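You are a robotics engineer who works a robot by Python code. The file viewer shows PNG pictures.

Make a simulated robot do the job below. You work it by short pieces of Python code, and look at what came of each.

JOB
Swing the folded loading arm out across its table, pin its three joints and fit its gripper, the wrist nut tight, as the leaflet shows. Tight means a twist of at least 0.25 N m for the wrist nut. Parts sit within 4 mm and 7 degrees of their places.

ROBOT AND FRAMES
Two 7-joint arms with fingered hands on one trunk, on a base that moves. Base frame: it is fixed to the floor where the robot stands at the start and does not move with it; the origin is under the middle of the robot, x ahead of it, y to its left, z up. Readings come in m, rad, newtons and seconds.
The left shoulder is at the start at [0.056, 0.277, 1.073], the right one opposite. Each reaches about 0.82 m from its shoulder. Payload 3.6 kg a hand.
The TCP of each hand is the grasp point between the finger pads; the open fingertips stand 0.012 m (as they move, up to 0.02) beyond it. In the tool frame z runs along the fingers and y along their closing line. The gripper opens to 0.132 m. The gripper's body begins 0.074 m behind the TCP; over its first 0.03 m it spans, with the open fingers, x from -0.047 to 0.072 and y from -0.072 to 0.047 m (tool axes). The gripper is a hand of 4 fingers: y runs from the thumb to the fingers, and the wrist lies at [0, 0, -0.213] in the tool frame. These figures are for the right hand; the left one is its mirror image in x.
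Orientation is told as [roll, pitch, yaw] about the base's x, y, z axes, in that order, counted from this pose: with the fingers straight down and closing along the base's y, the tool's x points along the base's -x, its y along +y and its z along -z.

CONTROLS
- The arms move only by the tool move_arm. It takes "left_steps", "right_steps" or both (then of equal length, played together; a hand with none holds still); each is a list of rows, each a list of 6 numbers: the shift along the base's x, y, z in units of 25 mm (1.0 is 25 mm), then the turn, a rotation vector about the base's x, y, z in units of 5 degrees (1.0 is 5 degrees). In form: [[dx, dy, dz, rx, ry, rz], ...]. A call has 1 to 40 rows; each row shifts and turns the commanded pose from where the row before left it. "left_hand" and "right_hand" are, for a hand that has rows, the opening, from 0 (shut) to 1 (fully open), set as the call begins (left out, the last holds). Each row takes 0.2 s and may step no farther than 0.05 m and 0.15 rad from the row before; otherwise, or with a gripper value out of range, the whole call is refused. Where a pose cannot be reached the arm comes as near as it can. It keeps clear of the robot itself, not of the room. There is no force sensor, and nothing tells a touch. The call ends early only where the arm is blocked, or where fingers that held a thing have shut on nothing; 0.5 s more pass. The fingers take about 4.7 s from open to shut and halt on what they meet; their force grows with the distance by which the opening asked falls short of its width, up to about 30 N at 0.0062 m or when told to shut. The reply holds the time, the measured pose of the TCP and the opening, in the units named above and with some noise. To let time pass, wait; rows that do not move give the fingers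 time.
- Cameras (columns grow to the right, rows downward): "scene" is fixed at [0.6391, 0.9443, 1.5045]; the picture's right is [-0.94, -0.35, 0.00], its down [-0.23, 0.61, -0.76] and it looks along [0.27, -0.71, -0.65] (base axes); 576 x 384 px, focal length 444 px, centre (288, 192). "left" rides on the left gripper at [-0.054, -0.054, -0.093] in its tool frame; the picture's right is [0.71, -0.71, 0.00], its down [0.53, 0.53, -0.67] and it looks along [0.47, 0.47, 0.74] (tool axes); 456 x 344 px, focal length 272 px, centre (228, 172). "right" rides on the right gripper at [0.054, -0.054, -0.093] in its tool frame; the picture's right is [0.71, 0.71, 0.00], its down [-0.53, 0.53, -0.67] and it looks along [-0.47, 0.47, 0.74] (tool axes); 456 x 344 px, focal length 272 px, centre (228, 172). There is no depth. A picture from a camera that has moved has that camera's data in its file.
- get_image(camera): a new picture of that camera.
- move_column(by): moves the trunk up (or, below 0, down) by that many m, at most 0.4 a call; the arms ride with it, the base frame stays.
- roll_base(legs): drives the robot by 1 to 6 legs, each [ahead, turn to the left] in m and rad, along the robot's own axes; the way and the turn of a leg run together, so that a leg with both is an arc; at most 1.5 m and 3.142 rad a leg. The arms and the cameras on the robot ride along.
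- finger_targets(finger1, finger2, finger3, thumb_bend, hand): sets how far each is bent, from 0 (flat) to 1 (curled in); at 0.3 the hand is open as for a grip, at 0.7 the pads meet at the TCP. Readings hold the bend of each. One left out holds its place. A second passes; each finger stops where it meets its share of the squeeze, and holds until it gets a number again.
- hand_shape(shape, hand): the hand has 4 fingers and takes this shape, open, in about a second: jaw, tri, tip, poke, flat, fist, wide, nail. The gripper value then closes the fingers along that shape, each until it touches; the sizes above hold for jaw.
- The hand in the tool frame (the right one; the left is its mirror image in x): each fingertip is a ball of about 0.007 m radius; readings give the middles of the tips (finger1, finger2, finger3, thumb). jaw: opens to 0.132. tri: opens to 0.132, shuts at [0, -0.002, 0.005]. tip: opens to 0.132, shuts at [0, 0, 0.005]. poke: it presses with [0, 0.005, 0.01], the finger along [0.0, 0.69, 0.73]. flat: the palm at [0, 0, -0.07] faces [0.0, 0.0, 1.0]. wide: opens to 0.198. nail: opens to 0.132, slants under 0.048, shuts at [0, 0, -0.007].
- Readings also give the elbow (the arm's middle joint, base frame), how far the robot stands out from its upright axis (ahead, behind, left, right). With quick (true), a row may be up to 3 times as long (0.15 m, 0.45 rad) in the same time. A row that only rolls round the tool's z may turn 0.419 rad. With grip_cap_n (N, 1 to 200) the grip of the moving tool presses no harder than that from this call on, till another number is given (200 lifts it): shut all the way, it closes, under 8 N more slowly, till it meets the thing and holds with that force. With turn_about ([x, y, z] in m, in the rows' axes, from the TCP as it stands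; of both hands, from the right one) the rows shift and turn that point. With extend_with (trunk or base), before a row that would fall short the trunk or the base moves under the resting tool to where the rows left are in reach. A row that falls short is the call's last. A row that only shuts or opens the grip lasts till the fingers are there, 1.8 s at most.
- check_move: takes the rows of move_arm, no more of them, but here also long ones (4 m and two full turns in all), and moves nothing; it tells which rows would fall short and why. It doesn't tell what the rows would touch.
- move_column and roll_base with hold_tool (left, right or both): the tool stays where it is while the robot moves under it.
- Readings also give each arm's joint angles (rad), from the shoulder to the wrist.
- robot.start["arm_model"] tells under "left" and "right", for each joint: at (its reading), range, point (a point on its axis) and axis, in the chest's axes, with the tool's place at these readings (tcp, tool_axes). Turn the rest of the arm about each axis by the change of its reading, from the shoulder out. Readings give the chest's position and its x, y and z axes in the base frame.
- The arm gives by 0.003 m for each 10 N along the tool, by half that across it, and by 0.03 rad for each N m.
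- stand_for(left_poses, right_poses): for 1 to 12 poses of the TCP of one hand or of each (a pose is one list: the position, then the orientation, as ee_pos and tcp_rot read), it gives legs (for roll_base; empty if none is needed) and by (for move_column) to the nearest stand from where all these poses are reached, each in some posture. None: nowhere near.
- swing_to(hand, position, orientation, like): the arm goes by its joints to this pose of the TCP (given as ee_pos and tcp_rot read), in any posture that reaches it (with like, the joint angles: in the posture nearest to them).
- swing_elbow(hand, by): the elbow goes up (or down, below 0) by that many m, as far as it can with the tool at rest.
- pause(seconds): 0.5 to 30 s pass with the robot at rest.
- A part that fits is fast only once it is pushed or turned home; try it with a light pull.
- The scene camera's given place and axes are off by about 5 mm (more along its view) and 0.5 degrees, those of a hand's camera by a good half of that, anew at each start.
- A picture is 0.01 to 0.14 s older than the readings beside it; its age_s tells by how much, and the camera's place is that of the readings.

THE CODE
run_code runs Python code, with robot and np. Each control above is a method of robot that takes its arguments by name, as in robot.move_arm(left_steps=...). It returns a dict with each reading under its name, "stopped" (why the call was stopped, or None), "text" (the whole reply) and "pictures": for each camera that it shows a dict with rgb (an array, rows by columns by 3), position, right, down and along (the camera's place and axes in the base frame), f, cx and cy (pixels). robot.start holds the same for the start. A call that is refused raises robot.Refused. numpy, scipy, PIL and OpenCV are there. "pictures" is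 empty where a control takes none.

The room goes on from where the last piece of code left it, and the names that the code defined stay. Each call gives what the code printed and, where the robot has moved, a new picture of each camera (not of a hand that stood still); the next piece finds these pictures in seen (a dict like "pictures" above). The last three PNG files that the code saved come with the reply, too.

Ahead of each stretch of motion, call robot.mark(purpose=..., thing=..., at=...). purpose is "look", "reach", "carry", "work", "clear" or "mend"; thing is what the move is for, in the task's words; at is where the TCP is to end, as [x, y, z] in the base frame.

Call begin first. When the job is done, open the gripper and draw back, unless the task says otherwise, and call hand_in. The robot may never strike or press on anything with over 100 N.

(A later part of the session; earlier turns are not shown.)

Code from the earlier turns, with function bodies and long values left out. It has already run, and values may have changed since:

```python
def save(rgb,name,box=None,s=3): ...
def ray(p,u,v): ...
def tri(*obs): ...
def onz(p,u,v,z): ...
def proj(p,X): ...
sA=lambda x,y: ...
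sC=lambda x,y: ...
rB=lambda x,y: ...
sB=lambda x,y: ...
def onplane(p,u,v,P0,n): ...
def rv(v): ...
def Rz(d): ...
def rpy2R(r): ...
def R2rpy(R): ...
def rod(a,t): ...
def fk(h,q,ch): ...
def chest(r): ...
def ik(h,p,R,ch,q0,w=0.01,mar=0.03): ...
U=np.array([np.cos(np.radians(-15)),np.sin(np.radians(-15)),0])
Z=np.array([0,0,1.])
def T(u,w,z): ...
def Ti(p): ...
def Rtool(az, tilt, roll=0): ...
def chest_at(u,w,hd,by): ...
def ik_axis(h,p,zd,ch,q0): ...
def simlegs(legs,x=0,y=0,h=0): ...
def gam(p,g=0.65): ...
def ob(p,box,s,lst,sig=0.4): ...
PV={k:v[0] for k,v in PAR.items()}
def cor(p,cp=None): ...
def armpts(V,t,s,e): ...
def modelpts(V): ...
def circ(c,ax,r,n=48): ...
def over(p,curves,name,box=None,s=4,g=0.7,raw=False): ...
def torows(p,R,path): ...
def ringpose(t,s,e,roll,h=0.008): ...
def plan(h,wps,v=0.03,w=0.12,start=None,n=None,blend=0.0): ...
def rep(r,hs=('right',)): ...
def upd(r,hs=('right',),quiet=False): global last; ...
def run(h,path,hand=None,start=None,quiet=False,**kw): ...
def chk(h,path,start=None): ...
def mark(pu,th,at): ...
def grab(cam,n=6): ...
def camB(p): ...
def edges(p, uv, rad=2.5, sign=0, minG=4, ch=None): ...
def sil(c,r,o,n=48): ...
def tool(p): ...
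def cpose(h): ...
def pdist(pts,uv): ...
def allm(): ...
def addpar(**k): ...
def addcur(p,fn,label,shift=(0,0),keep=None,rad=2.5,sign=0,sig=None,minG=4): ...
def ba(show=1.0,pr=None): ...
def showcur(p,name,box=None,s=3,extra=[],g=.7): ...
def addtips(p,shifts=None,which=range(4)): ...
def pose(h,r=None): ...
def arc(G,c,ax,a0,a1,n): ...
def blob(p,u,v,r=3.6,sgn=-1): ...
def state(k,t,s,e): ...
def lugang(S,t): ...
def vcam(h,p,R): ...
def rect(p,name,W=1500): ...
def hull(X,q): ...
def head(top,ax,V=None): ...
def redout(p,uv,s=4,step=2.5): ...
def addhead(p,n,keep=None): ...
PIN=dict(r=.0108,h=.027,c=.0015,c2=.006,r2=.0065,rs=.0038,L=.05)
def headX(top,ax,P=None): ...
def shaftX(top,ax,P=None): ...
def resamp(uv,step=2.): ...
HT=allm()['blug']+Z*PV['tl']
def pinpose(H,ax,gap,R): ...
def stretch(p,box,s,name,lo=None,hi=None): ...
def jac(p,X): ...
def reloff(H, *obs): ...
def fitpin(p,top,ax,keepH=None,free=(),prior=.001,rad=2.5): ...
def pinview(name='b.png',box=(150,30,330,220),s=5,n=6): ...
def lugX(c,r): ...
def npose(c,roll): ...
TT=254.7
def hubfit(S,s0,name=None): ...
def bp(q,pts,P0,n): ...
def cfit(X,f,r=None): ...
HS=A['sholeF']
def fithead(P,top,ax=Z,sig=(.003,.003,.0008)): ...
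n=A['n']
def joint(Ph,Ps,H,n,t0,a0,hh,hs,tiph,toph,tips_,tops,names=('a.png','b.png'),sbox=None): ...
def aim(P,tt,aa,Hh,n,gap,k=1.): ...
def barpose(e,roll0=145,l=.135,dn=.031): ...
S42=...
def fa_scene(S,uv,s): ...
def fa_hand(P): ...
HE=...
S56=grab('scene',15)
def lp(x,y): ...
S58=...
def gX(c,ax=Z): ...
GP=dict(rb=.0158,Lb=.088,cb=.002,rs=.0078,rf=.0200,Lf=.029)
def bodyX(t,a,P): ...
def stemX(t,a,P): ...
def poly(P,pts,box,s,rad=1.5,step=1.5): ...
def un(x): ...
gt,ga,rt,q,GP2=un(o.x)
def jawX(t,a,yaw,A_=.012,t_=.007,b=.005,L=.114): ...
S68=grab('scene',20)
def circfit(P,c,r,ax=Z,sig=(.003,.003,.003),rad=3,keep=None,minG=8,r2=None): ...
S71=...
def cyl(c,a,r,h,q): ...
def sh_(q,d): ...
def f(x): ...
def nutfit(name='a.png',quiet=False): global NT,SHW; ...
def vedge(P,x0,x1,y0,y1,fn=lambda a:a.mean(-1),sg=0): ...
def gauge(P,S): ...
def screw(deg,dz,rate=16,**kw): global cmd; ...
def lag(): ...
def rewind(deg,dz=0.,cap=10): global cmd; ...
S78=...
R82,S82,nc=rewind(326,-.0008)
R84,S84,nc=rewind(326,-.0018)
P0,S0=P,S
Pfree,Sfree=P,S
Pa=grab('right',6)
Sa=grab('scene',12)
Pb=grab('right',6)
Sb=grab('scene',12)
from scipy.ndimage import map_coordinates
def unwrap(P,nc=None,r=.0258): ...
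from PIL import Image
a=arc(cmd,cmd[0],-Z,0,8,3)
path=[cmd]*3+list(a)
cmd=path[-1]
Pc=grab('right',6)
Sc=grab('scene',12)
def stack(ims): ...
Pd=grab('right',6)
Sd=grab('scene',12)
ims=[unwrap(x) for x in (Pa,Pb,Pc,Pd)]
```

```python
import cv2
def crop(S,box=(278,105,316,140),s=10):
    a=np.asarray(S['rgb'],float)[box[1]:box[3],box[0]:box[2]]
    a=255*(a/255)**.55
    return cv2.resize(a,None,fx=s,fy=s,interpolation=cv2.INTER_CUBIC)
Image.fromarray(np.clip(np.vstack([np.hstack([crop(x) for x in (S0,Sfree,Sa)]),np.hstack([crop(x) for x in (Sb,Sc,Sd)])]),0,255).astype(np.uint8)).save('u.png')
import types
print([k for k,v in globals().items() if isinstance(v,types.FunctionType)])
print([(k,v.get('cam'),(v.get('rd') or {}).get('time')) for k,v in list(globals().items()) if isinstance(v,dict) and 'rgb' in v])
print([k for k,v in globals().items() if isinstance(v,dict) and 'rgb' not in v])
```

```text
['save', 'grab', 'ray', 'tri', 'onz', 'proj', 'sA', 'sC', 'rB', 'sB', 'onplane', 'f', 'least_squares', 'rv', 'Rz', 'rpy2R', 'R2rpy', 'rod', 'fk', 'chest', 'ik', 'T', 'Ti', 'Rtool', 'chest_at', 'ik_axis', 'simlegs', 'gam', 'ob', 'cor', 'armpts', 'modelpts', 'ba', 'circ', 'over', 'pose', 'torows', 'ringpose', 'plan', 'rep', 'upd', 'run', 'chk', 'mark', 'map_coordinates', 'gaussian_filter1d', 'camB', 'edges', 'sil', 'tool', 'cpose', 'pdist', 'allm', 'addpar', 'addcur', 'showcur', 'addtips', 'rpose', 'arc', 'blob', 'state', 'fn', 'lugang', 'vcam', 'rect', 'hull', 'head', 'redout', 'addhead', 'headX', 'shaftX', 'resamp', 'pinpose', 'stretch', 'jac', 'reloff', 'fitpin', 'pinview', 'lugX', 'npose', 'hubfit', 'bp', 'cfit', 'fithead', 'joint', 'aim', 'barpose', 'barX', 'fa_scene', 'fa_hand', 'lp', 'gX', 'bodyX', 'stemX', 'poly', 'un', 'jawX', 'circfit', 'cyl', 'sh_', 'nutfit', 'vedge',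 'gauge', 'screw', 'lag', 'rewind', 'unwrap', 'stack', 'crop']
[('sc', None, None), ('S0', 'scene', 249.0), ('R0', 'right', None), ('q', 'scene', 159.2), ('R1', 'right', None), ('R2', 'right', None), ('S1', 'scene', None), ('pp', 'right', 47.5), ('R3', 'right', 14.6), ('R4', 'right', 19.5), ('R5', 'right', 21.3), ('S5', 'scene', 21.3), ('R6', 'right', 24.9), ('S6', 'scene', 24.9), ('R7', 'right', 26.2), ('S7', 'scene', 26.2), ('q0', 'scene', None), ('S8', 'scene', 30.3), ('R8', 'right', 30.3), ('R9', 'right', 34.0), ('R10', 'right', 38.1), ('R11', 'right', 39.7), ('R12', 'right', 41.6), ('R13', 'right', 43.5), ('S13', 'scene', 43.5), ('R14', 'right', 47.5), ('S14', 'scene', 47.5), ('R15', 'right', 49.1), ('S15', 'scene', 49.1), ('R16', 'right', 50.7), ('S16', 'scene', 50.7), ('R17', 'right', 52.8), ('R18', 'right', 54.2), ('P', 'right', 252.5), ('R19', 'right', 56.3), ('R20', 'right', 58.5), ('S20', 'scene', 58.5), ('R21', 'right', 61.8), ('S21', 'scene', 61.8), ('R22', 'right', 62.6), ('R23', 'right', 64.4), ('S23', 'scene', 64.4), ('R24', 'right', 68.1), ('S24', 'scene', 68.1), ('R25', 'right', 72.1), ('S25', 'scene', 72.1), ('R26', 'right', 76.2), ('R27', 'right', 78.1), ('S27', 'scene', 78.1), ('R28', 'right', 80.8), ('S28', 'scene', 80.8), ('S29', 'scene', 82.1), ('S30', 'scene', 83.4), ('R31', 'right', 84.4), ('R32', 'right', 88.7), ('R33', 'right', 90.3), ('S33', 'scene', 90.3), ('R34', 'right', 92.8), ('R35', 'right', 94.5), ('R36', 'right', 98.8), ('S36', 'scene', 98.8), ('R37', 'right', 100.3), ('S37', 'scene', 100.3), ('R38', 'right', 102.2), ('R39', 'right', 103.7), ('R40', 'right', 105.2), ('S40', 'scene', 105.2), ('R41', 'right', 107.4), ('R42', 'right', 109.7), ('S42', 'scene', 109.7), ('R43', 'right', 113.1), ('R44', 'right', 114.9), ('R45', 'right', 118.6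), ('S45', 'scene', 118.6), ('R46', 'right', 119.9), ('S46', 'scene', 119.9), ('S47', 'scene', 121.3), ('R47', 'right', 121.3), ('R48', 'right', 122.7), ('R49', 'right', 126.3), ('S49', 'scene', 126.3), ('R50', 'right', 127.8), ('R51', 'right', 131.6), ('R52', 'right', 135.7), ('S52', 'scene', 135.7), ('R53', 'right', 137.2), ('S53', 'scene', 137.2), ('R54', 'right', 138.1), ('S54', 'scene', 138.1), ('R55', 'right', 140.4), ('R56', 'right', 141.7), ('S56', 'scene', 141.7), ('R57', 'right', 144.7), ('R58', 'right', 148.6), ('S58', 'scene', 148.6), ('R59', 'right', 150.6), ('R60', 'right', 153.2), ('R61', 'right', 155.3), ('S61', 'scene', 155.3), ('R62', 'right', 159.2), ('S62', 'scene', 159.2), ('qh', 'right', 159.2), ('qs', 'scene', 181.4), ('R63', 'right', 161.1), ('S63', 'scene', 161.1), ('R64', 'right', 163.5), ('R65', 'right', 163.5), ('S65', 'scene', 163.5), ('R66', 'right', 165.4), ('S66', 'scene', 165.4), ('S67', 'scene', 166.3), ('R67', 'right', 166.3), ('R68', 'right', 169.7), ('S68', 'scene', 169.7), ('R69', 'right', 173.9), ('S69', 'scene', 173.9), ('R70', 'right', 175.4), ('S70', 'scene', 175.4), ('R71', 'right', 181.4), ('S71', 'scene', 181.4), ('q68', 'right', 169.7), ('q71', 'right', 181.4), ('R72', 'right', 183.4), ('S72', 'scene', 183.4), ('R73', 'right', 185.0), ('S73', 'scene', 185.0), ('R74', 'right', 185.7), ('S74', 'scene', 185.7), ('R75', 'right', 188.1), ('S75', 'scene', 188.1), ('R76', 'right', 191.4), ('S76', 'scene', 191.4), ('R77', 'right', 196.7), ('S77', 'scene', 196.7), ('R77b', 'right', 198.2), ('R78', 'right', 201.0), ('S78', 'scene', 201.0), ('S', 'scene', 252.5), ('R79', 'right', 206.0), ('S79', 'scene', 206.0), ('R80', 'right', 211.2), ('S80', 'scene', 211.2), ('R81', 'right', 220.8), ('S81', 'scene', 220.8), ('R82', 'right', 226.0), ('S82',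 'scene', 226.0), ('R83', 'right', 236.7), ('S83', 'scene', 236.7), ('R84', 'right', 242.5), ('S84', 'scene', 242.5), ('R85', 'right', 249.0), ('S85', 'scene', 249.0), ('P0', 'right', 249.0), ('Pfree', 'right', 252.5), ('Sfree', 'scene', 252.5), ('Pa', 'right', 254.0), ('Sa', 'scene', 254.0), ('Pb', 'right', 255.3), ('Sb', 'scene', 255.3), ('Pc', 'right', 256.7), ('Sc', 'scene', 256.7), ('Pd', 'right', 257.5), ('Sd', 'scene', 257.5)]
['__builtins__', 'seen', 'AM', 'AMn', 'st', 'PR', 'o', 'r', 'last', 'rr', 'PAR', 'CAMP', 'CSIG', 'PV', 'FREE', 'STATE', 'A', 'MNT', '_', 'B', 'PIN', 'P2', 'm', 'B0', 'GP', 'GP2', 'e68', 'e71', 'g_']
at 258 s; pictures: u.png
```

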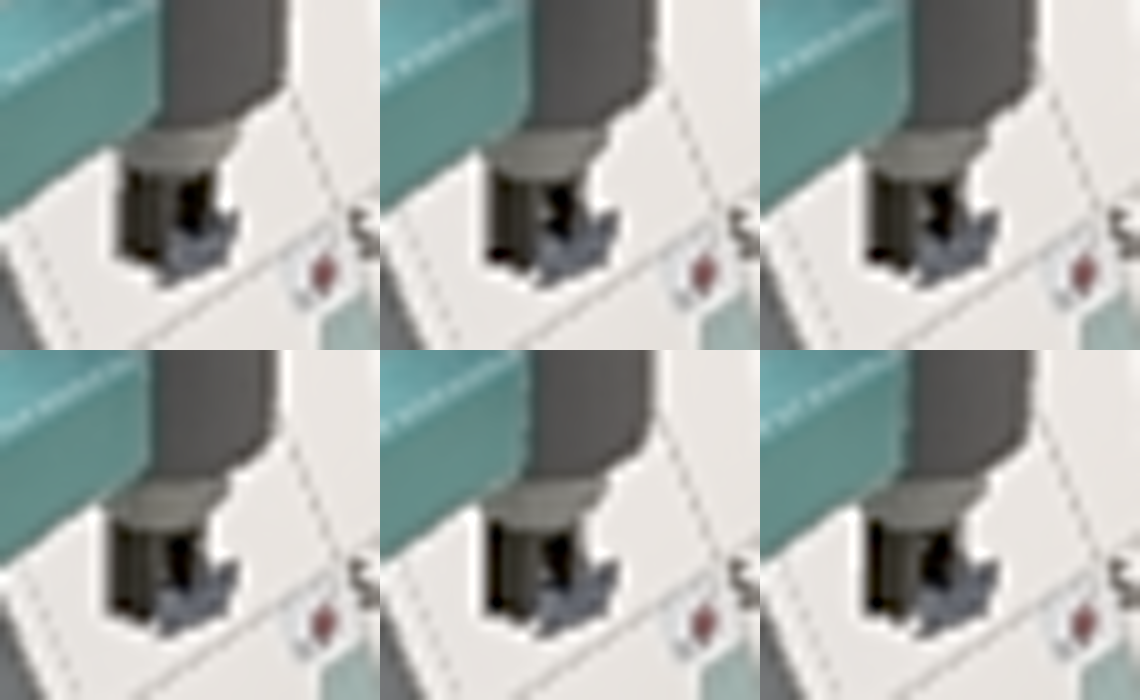

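```python
Image.fromarray(np.clip(np.vstack([np.hstack([crop(x) for x in (S68,S71,S78)]),np.hstack([crop(x) for x in (S82,S84,Sd)])]),0,255).astype(np.uint8)).save('u.png')
for nm in ('S56','S58','S61','S62','S68','S69','S70','S71','S74','S76','S78','S80','S82','S84','S85','Sfree','Sd'):
    g=gauge(Pd,globals()[nm]);print(nm,g['ringbot_scene'],g['bar_scene'])
print(GP,GP2); print(PV,TT); print(PIN)
```

```text
S56 113.9 108.35
S58 113.6 108.1
S61 113.6 108.1
S62 113.6 108.2
S68 114.2 108.7
S69 114.15 108.6
S70 114.15 108.6
S71 114.2 108.8
S74 114.45 108.8
S76 114.5 108.95
S78 115.05 109.25
S80 115.0 109.15
S82 115.5 109.45
S84 115.5 109.6
S85 116.95 110.5
Sfree 116.6 110.3
Sd 116.6 110.1
{'rb': 0.0158, 'Lb': 0.088, 'cb': 0.002, 'rs': 0.0078, 'rf': 0.02, 'Lf': 0.029} {'rb': np.float64(0.015907284829825178), 'Lb': np.float64(0.09653111481614117), 'cb': 0.002, 'rs': np.float64(0.007965650535264702), 'rf': 0.02, 'Lf': 0.029}
{'cx': np.float64(1.0282351353383827), 'cy': np.float64(0.4877575416178172), 'yaw': np.float64(-15.29380127790003), 'zt': np.float64(0.7200842901475094), 'zb': np.float64(0.7224543346609689), 'hb': np.float64(0.07093914376760575), 'hp': np.float64(0.08383217224306193), 'rl': np.float64(0.07954559716897083), 'al': np.float64(119.78551583034277), 'zl': np.float64(0.7792693602408461), 'tl': np.float64(0.017471641940765364), 'alt': np.float64(-134.9021436610635), 'zs': np.float64(0.8703536717826376), 'dF': np.float64(0.035656506821838435), 'dB': np.float64(0.027826043518781134), 'dE': np.float64(0.03790977570662475), 'cap': np.float64(0.0029374780950426724), 'L1': np.float64(0.21970235767605192), 'L2': np.float64(0.20907221993406475), 'hr': np.float64(0.025966933007941676), 'dr': np.float64(0.024075768366259402), 'rs': np.float64(0.03222858179040013), 'asF':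 np.float64(144.59800090255857), 'asB': np.float64(89.80100551832521), 're': np.float64(0.02760388190027018), 'aeF': np.float64(90.27925011997758), 'aeB': np.float64(30.0), 't0': np.float64(164.7040112579348), 's0': np.float64(109.85708523347387), 'e0': np.float64(-154.34679549227897), 'rr': np.float64(0.020256213843252876), 'rtip': np.float64(0.007822111272433877), 'ztip': np.float64(-0.001837378619140973), 't1': np.float64(182.19253836075026), 's1': np.float64(110.2655080527379), 'e1': np.float64(-154.41474029936805), 't2': np.float64(246.13426982565386), 's2': np.float64(109.98665877677098), 'e2': np.float64(-154.7696710562043), 'tg': np.float64(164.34656378651653), 'sg': np.float64(109.64076856389364), 'eg': np.float64(-154.4851198689938), 'rh': np.float64(0.03973487295005103), 'pr': np.float64(0.010562756238880519), 'ph': np.float64(0.025957525912775954), 'pc': np.float64(0.0011351995187129133), 'pc2': np.float64(0.0030808292479843095), 't3': 254.7, 's3': 110, 'e3': -155, 'rb': 0.0042, 'rc': 0.012} 254.7
{'r': 0.010927560973163686, 'h': 0.02762774976491214, 'c': 0.0023245720222770465, 'c2': 0.005753868065741501, 'r2': 0.007084089452902336, 'rs': 0.0036425246365997554, 'L': 0.04528419427872299}
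at 258 s; pictures: u.png
```

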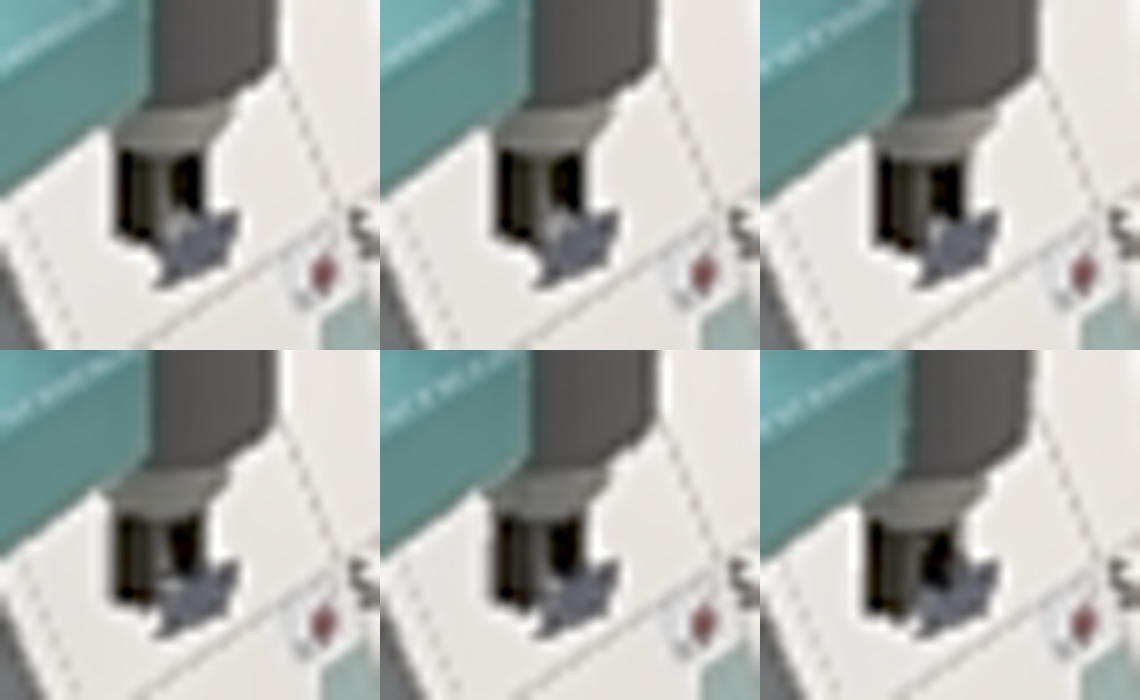

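```python
tgt=cmd[0]+Z*0.009-U*0.001
mark('work','wrist nut',tgt)
R1_=Rz(0.7)@cmd[1]
path=[(cmd[0]+(tgt-cmd[0])*k,R1_) for k in (.05,.25,.5,.75,.92,1.)]
r=run('right',path,start=cmd);cmd=path[-1]
Pe=grab('right',6);Se=grab('scene',12)
print('lag',lag(),gauge(Pe,Se),hubfit(Se,55))
Image.fromarray(np.clip(np.hstack([crop(x,(268,70,322,140),7) for x in (S68,Sd,Se)]),0,255).astype(np.uint8)).save('u.png')
save(gam(Pe,0.8),'b.png',(110,10,350,240),4)
```

```text
t 258.8 stopped: None
right T [0.8381 0.4025 1.0857] rot [-0.007, 0.003, -1.343] w 0.0491 bend [0.57, 0.56, 0.57, 0.55] q [1.593, 1.285, -1.459, 1.515, 1.831, -1.541, 0.288] 
  tips [[0.0302, 0.0001, 0.0039], [-0.0002, 0.0307, 0.0055], [-0.0304, -0.0006, 0.004], [-0.0012, -0.0287, 0.0037]] elbowT [0.6105 0.2177 1.304 ] chest [0.4274, 0.5675, 1.2064]
  err mm [ 0.5587 -0.9021 -3.7438] deg [-0.1743  0.4836  0.3478]
lag (np.float64(0.34778900572290505), np.float64(0.35236801940326173)) {'ring_hand': 59.25, 'stem_near': 189.2, 'nutbot_scene': 99.95, 'ringbot_scene': 115.05, 'bar_scene': 109.15} (np.float64(54.75214839791145), 25, np.float64(0.1440970999892391))
at 259 s; pictures: scene, right, u.png, b.png
```

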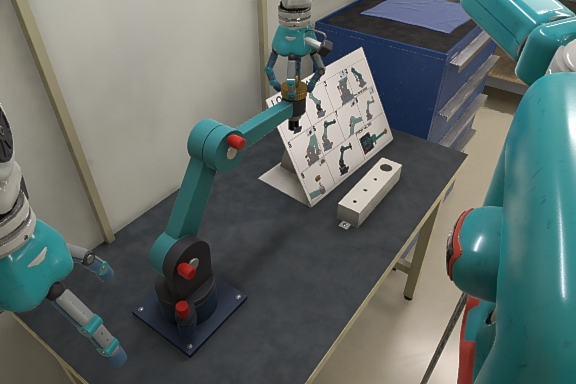

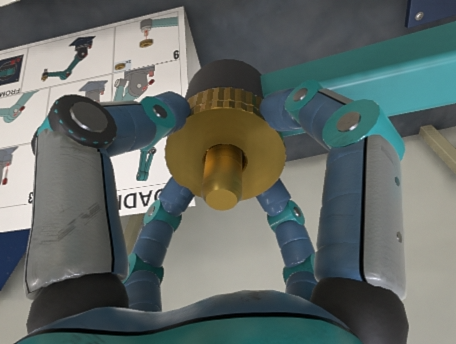

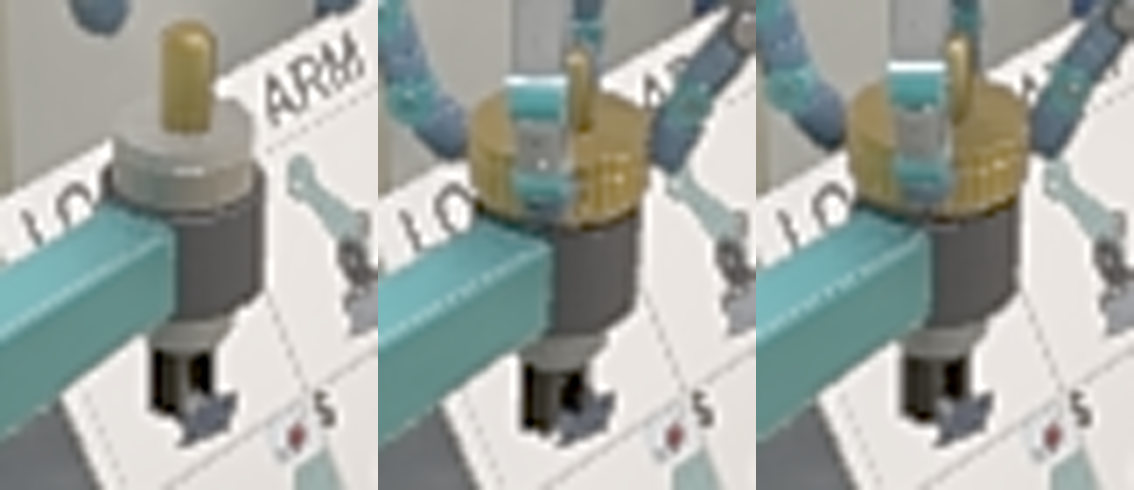

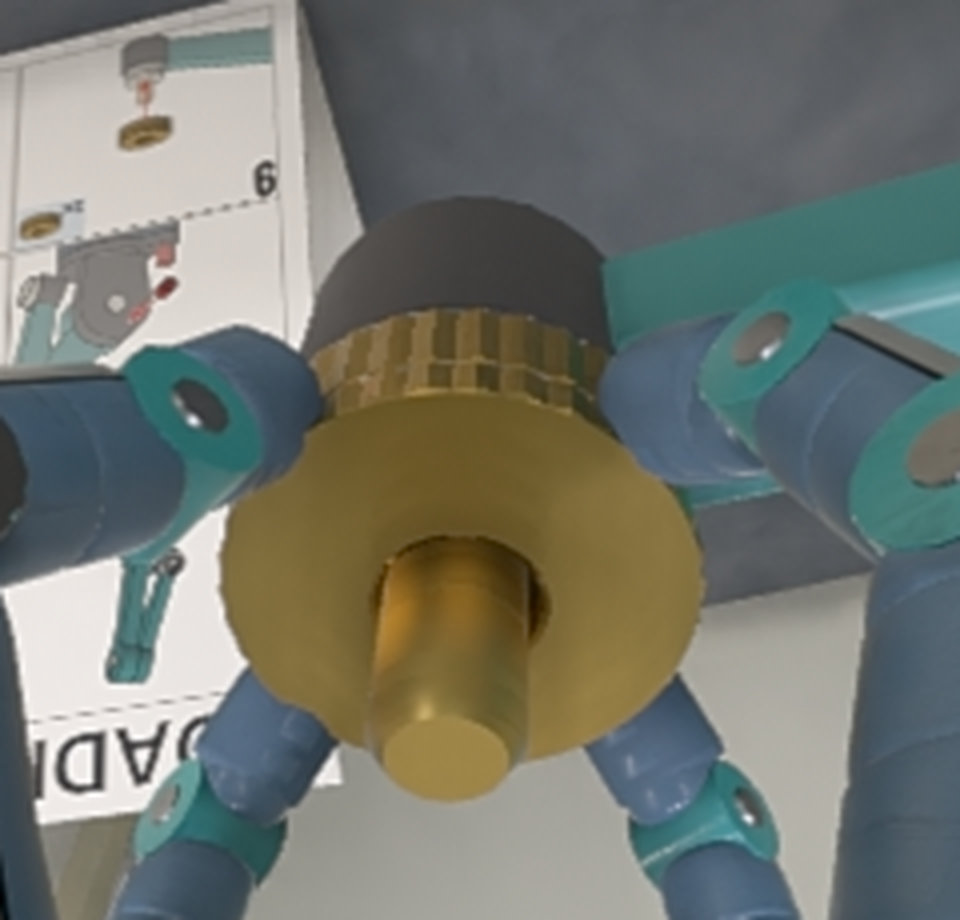

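```python
tgt=cmd[0]+Z*0.0045
mark('work','wrist nut',tgt)
path=[(cmd[0]+(tgt-cmd[0])*k,cmd[1]) for k in (.2,.5,.8,1.)]
r=run('right',path,start=cmd);cmd=path[-1]
Pf=grab('right',6);Sf=grab('scene',12)
print('lag',lag(),gauge(Pf,Sf),hubfit(Sf,55))
Image.fromarray(np.clip(np.hstack([crop(x,(268,70,322,140),7) for x in (S58,Se,Sf)]),0,255).astype(np.uint8)).save('u.png')
save(gam(Pf,0.8),'b.png',(110,10,350,240),4)
```

```text
t 259.8 stopped: None
right T [0.8392 0.4023 1.0897] rot [-0.007, 0.003, -1.345] w 0.0489 bend [0.56, 0.56, 0.57, 0.55] q [1.6, 1.281, -1.456, 1.508, 1.833, -1.55, 0.29] 
  tips [[0.0302, 0.0001, 0.0039], [-0.0002, 0.0307, 0.0055], [-0.0292, 0.0006, 0.0035], [-0.0012, -0.0287, 0.0037]] elbowT [0.6104 0.2197 1.3055] chest [0.4269, 0.5674, 1.2064]
  err mm [ 1.1457  0.7031 -2.3044] deg [0.0523 0.3816 0.2465]
lag (np.float64(0.24653824509883823), np.float64(0.2377770142369238)) {'ring_hand': 58.65, 'stem_near': 186.65, 'nutbot_scene': 98.35, 'ringbot_scene': 113.45, 'bar_scene': 108.05} (np.float64(54.771427445646545), 25, np.float64(0.13603784908173297))
at 260 s; pictures: scene, right, u.png, b.png
```

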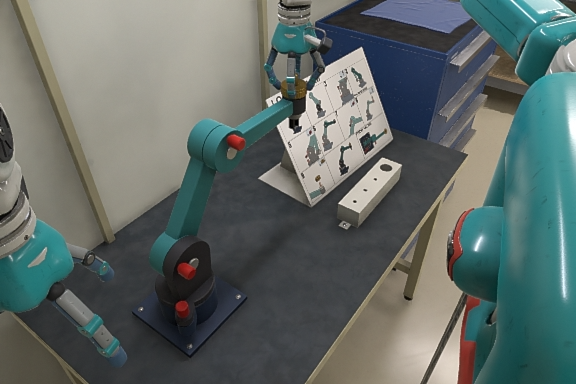

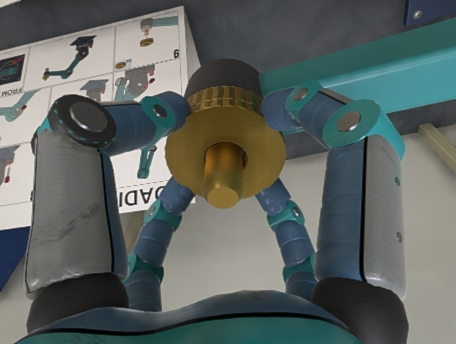

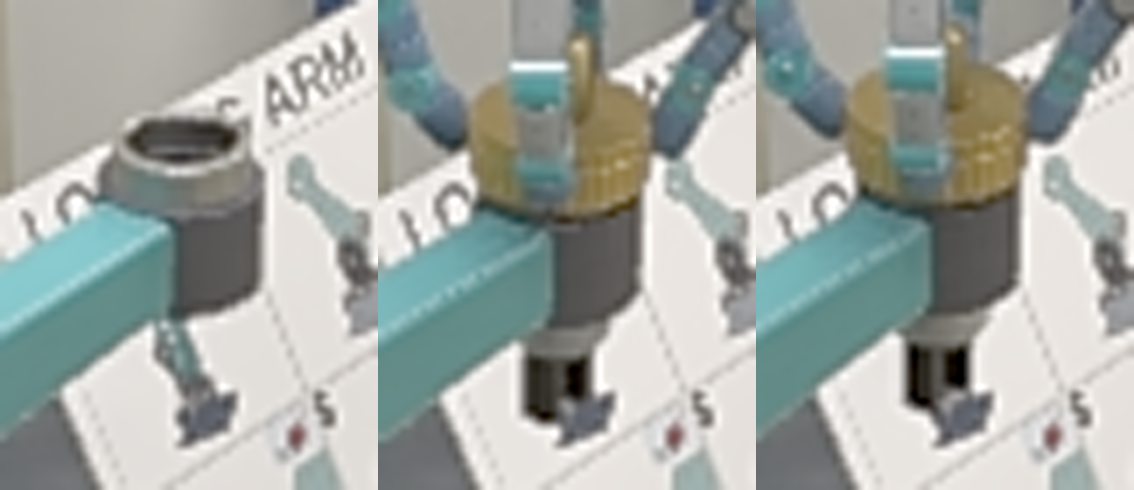

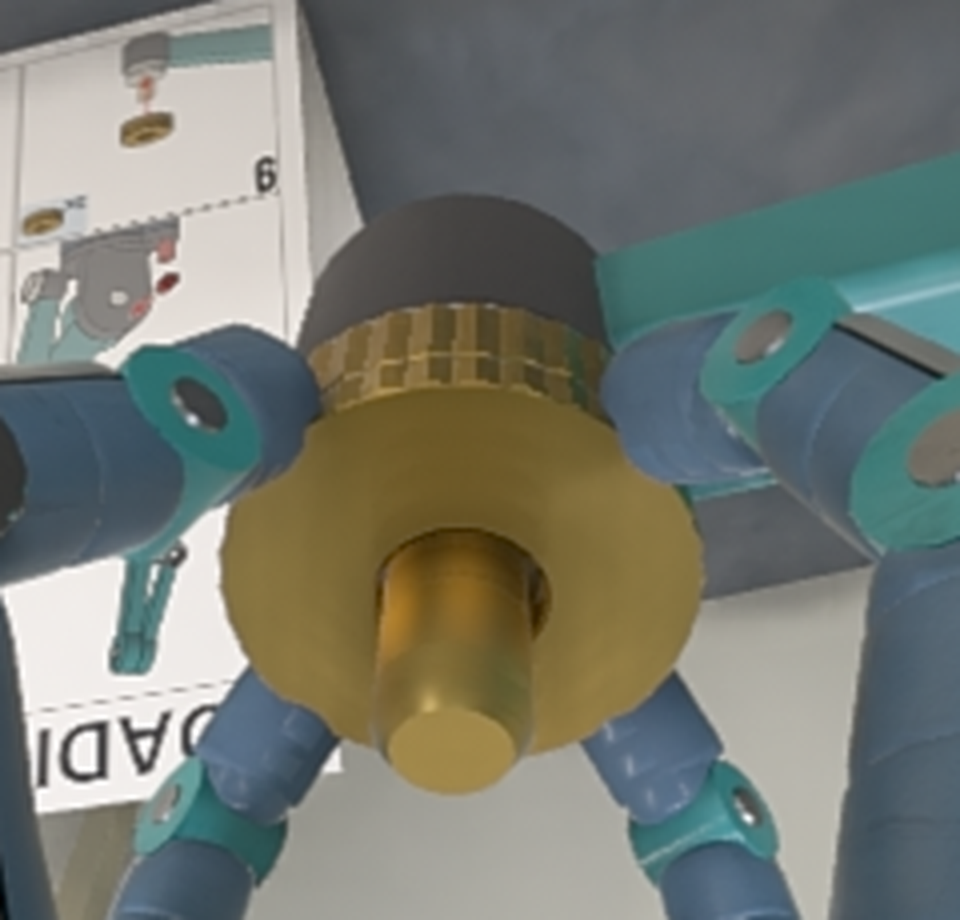

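```python
up=cmd[0]+Z*0.07; end=T(0.72,0.38,1.18)
path=[cmd]*4+plan('right',[(up,cmd[1]),(end,cmd[1])],v=.025,start=cmd,blend=.7)
print(chk('right',path,cmd))
print([np.round(Ti(p),3).tolist() for p,_ in path])
mark('clear','wrist nut',end)
r=run('right',path,hand=.65,start=cmd);cmd=path[-1]
Pg=grab('right',6);Sg=grab('scene',20)
print(gauge(Pf,Sg),hubfit(Sg,55))
q=cor(Sg)
over(Sg,[hull(headX(HT+Z*PIN['h'],Z),q),hull(headX(HS+n*PIN['h'],n),q)],'a.png',(150,240,230,345),9)
over(Sg,[hull(headX(HE+n*PIN['h'],n),q)],'b.png',(185,65,325,180),8)
save(gam(Pg,.8),'c.png',None,2)
```

```text
every row is in reach
right fingertips at the last pose, as now bent (base frame): [[0.788, 0.21, 1.178], [0.824, 0.187, 1.177], [0.801, 0.153, 1.178], [0.766, 0.175, 1.178]]
[[0.838, 0.402, 1.092], [0.838, 0.402, 1.092], [0.838, 0.402, 1.092], [0.838, 0.402, 1.092], [0.838, 0.402, 1.099], [0.838, 0.402, 1.116], [0.838, 0.402, 1.14], [0.832, 0.4, 1.159], [0.813, 0.397, 1.166], [0.79, 0.393, 1.17], [0.767, 0.388, 1.173], [0.743, 0.384, 1.177], [0.727, 0.381, 1.179], [0.72, 0.38, 1.18]]
t 264.3 stopped: None
right T [0.7213 0.3826 1.1823] rot [0.003, 0.002, -1.355] w 0.085 bend [0.44, 0.44, 0.44, 0.45] q [1.765, 1.587, -1.349, 1.925, 1.998, -1.723, 0.496] 
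  tips [[0.0484, -0.0008, 0.0053], [-0.0002, 0.05, 0.0045], [-0.0491, 0.0, 0.0051], [0.0003, -0.0482, 0.0052]] elbowT [0.5368 0.1612 1.3429] chest [0.4265, 0.5672, 1.2058]
  err mm [1.9306 0.9206 1.5986] deg [ 0.1041 -0.0315 -0.3113]
{'ring_hand': 58.65, 'stem_near': 186.65, 'nutbot_scene': 98.2, 'ringbot_scene': 113.25, 'bar_scene': 107.9} (np.float64(54.75019991337564), 25, np.float64(0.16794032963843797))
at 264 s; pictures: scene, right, a.png, b.png, c.png
```

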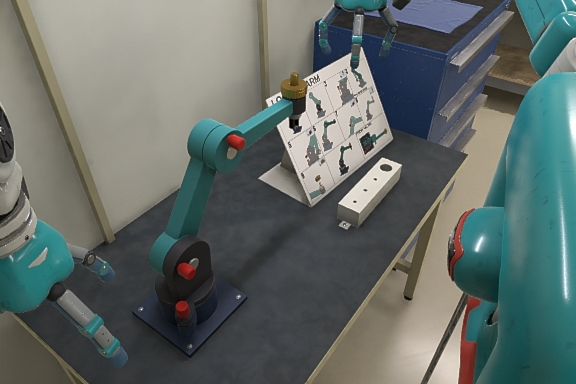

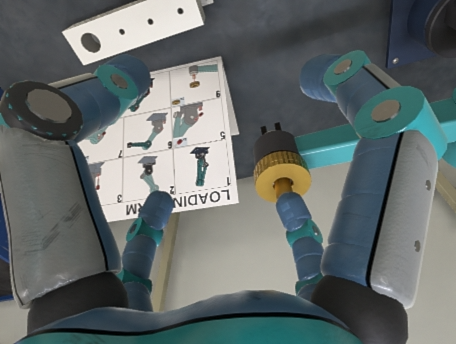

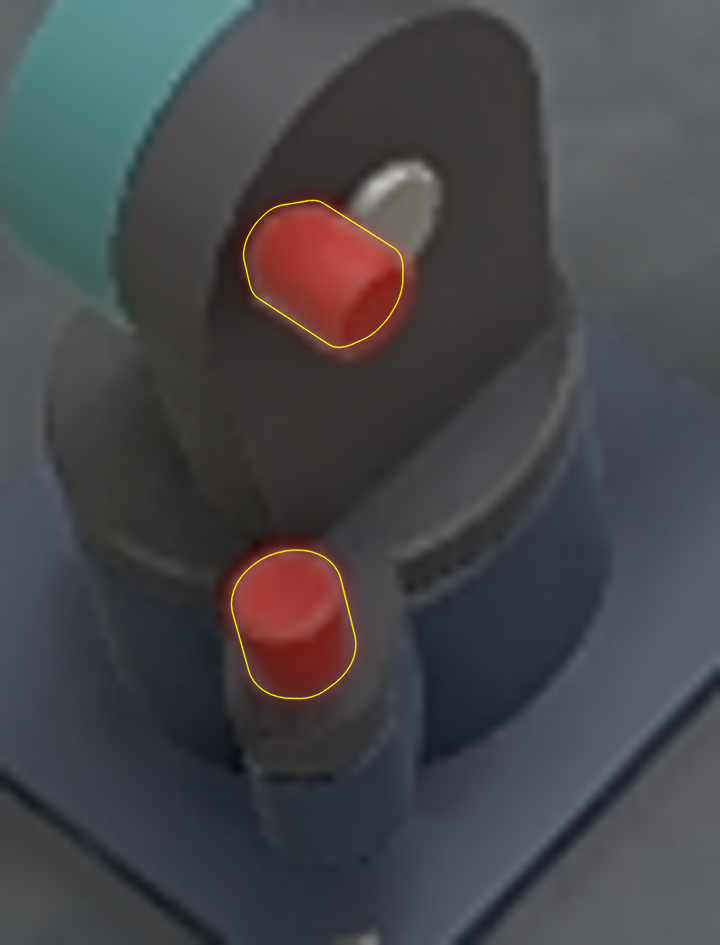

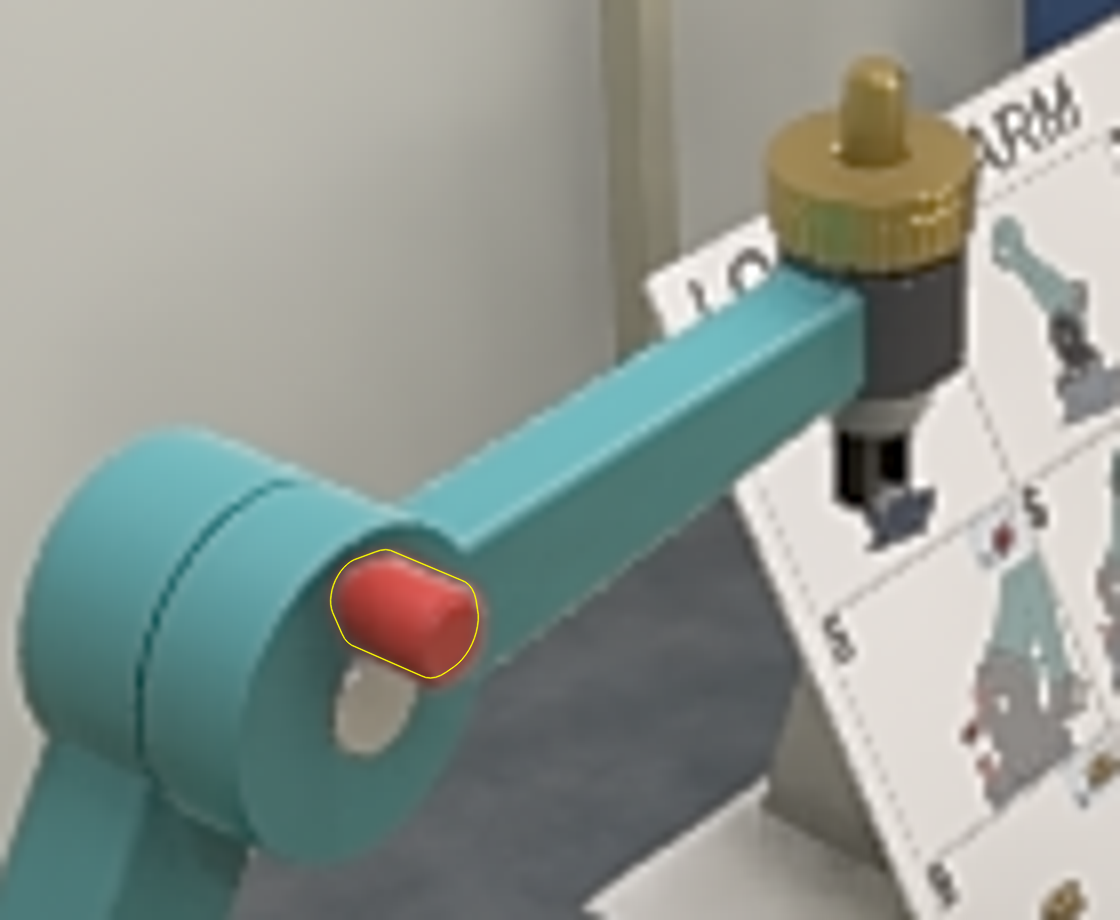

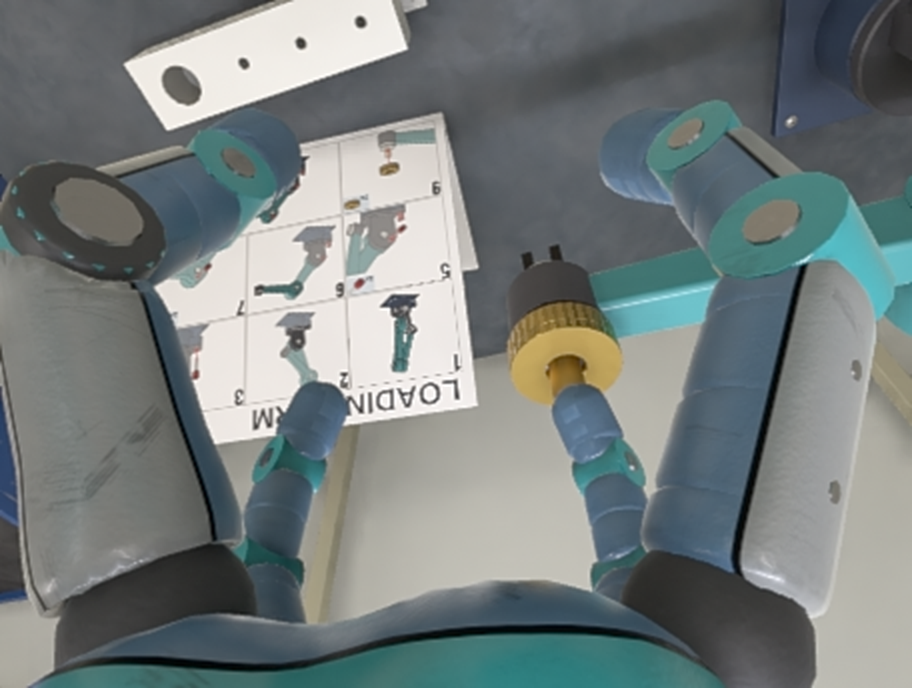

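```python
def cen(S,c,r=13):
    a=np.asarray(S['rgb'],float);x0,y0=int(c[0])-r,int(c[1])-r
    a=a[y0:y0+2*r+1,x0:x0+2*r+1];w=np.clip(((a[...,0]-a[...,1])/(a.sum(-1)+1)-.08)/.17,0,1)
    yy,xx=np.mgrid[:w.shape[0],:w.shape[1]]
    return np.round([(w*xx).sum()/(w.sum()+1e-9)+x0+.5,(w*yy).sum()/(w.sum()+1e-9)+y0+.5,w.sum()],2)
cs=[proj(q,HT+Z*PIN['h']/2),proj(q,HS+n*PIN['h']/2),proj(q,HE+n*PIN['h']/2)]
print('model',np.round(cs,2).tolist())
print('px per mm out',[np.round(proj(q,H+a*(PIN['h']/2+.001))-proj(q,H+a*PIN['h']/2),2).tolist() for H,a in ((HT,Z),(HS,n),(HE,n))])
for nm in ('S20','S21','S24','S36','S40','S42','S52','S54','S56','S58','S68','S78','S84','Sfree','Sg'):
    print(nm,[cen(globals()[nm],np.ravel(c)).tolist() for c in cs])
Image.fromarray(np.clip(np.vstack([np.hstack([crop(x,(168,252,204,330),7) for x in (S42,S58,S84,Sg)]),np.hstack([crop(x,(216,126,252,162),7) for x in (S56,S58,S84,Sg)])]),0,255).astype(np.uint8)).save('u.png')
save(gam(Pg,.7),'c.png',(240,110,330,210),9)
```

```text
model [[182.84, 309.89], [185.59, 269.94], [235.25, 141.38]]
px per mm out [[-0.09, -0.32], [0.4, 0.26], [0.45, 0.19]]
S20 [[183.77, 314.51, 1.66], [175.95, 282.13, 7.0], [222.5, 128.5, 0.0]]
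S21 [[181.06, 306.32, 150.5], [180.5, 265.5, 0.01], [222.5, 128.5, 0.0]]
S24 [[181.32, 308.36, 222.61], [172.5, 256.5, 0.0], [222.5, 128.5, 0.0]]
S36 [[181.87, 308.63, 237.49], [180.5, 265.5, 0.18], [222.5, 128.5, 0.0]]
S40 [[181.99, 309.11, 239.3], [187.28, 270.29, 185.14], [222.5, 128.5, 0.0]]
S42 [[181.86, 308.81, 238.3], [186.14, 270.67, 289.41], [222.5, 128.5, 0.0]]
S52 [[181.95, 308.82, 236.16], [186.09, 270.66, 285.48], [222.5, 128.5, 0.0]]
S54 [[181.97, 308.83, 236.8], [186.06, 270.66, 285.99], [248.14, 148.98, 7.06]]
S56 [[182.11, 308.72, 240.98], [186.11, 270.61, 286.58], [237.27, 141.99, 164.25]]
S58 [[182.18, 308.67, 242.66], [186.2, 270.7, 290.53], [235.95, 141.97, 213.87]]
S68 [[182.09, 308.72, 240.78], [186.1, 270.61, 283.74], [236.12, 142.06, 215.34]]
S78 [[181.94, 308.88, 236.58], [185.95, 270.63, 282.0], [236.26, 142.09, 217.01]]
S84 [[181.98, 308.82, 236.24], [186.14, 270.65, 285.26], [236.3, 141.99, 214.57]]
Sfree [[182.22, 308.73, 240.4], [186.13, 270.62, 283.89], [236.47, 141.84, 215.64]]
Sg [[182.29, 308.77, 242.33], [186.17, 270.61, 285.33], [236.06, 142.16, 216.39]]
at 264 s; pictures: u.png, c.png
```

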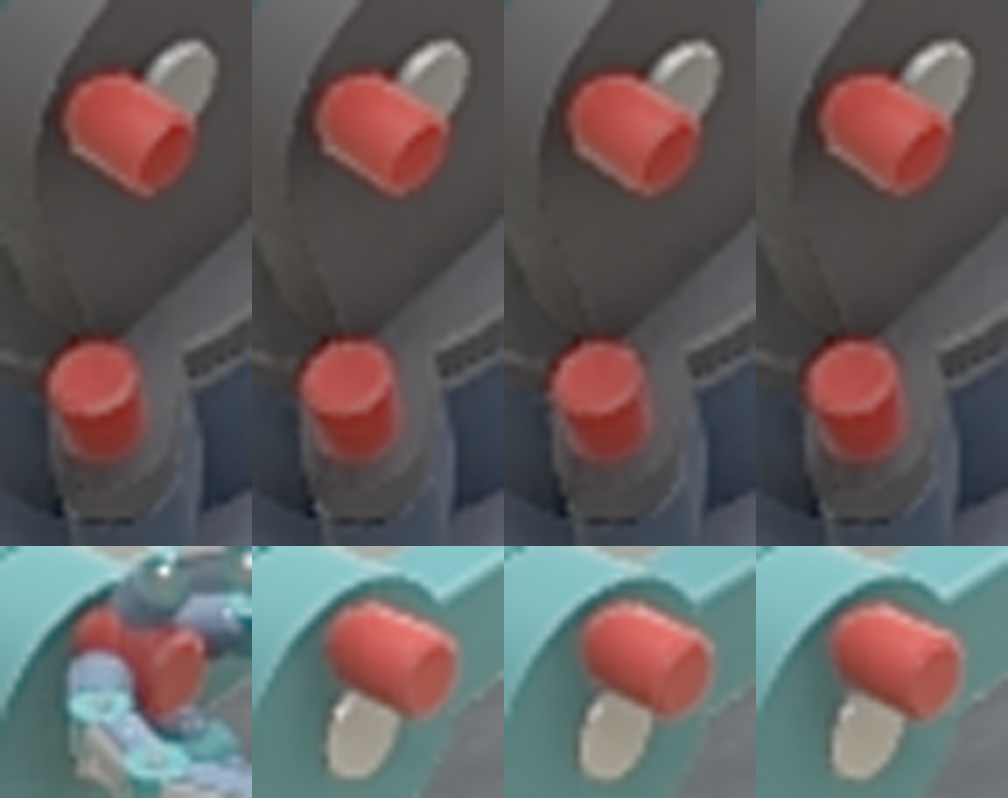

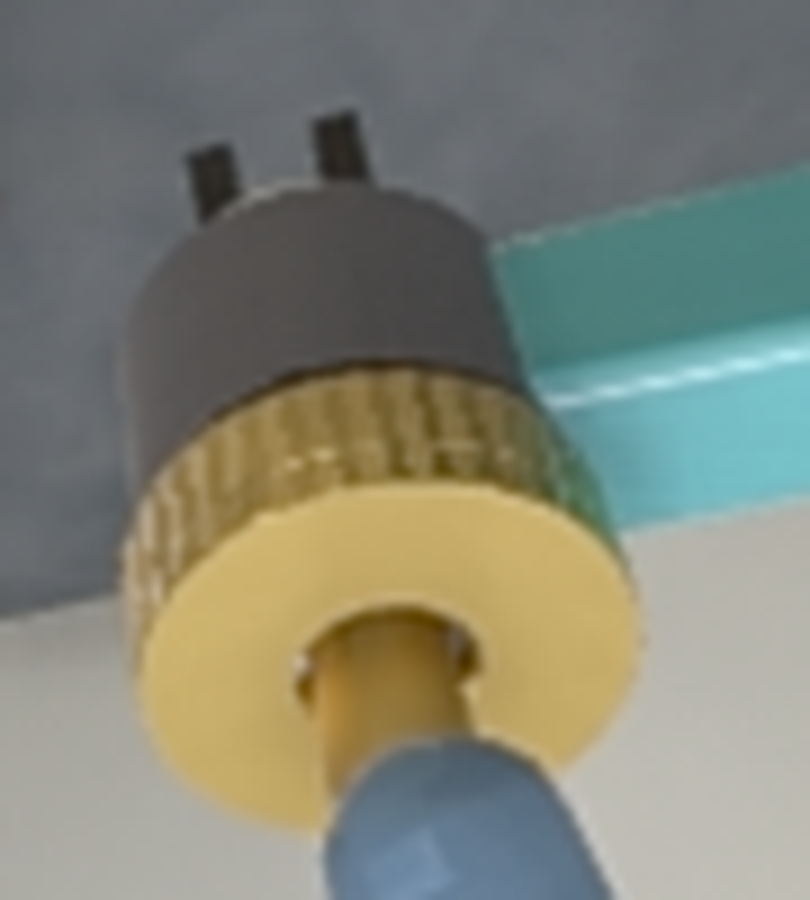

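```python
qh=cor(Pg)
def bpz(uv,z):
    d=np.array(qh['along'])+np.array(qh['right'])*(uv[0]-qh['cx'])/qh['f']+np.array(qh['down'])*(uv[1]-qh['cy'])/qh['f']
    o=np.array(qh['position']);return o+d*(z-o[2])/d[2]
px=lambda x,y:(240+x/9,110+y/9)
for nm,a,b,z in(('jaws',px(187,151),px(357,109),.992),('bar',px(495,245),px(810,168),1.028)):
    A_,B_=Ti(bpz(a,z)),Ti(bpz(b,z));print(nm,A_,B_,np.degrees(np.arctan2(B_[0]-A_[0],B_[1]-A_[1])))
s0=robot.start['pictures']['scene']
Image.fromarray(np.clip(np.hstack([crop(x,(245,40,420,245),3) for x in (s0,Sg)]),0,255).astype(np.uint8)).save('u.png')
```

```text
jaws [0.8341 0.3888 0.992 ] [0.8343 0.4118 0.992 ] 0.6118044520481617
bar [0.8347 0.4236 1.028 ] [0.8346 0.4607 1.028 ] -0.13630837164484794
at 264 s; pictures: u.png
```

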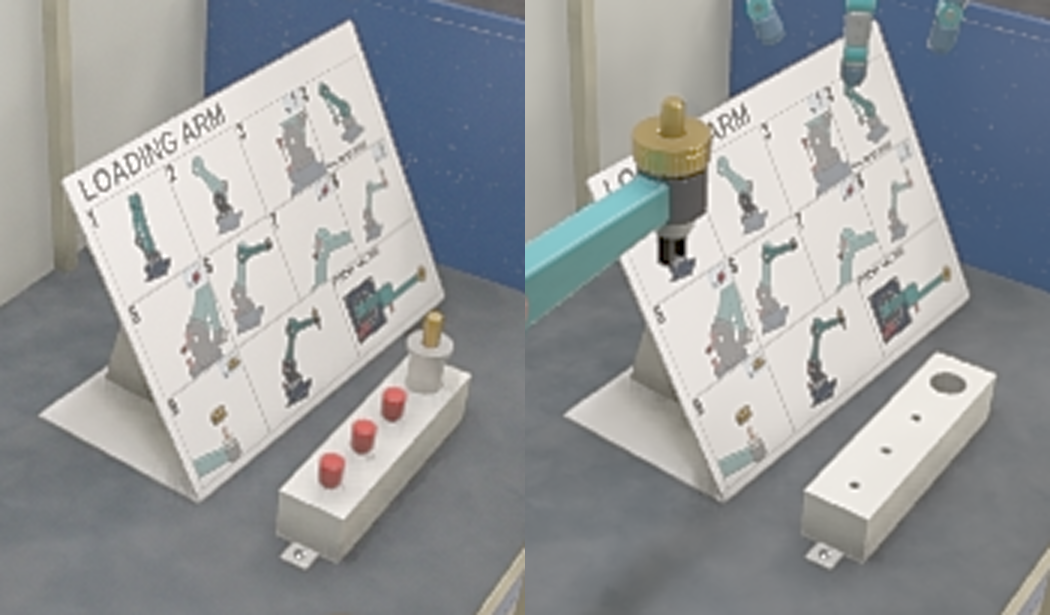

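Request:
hand_in()

```text
Handed in.
```

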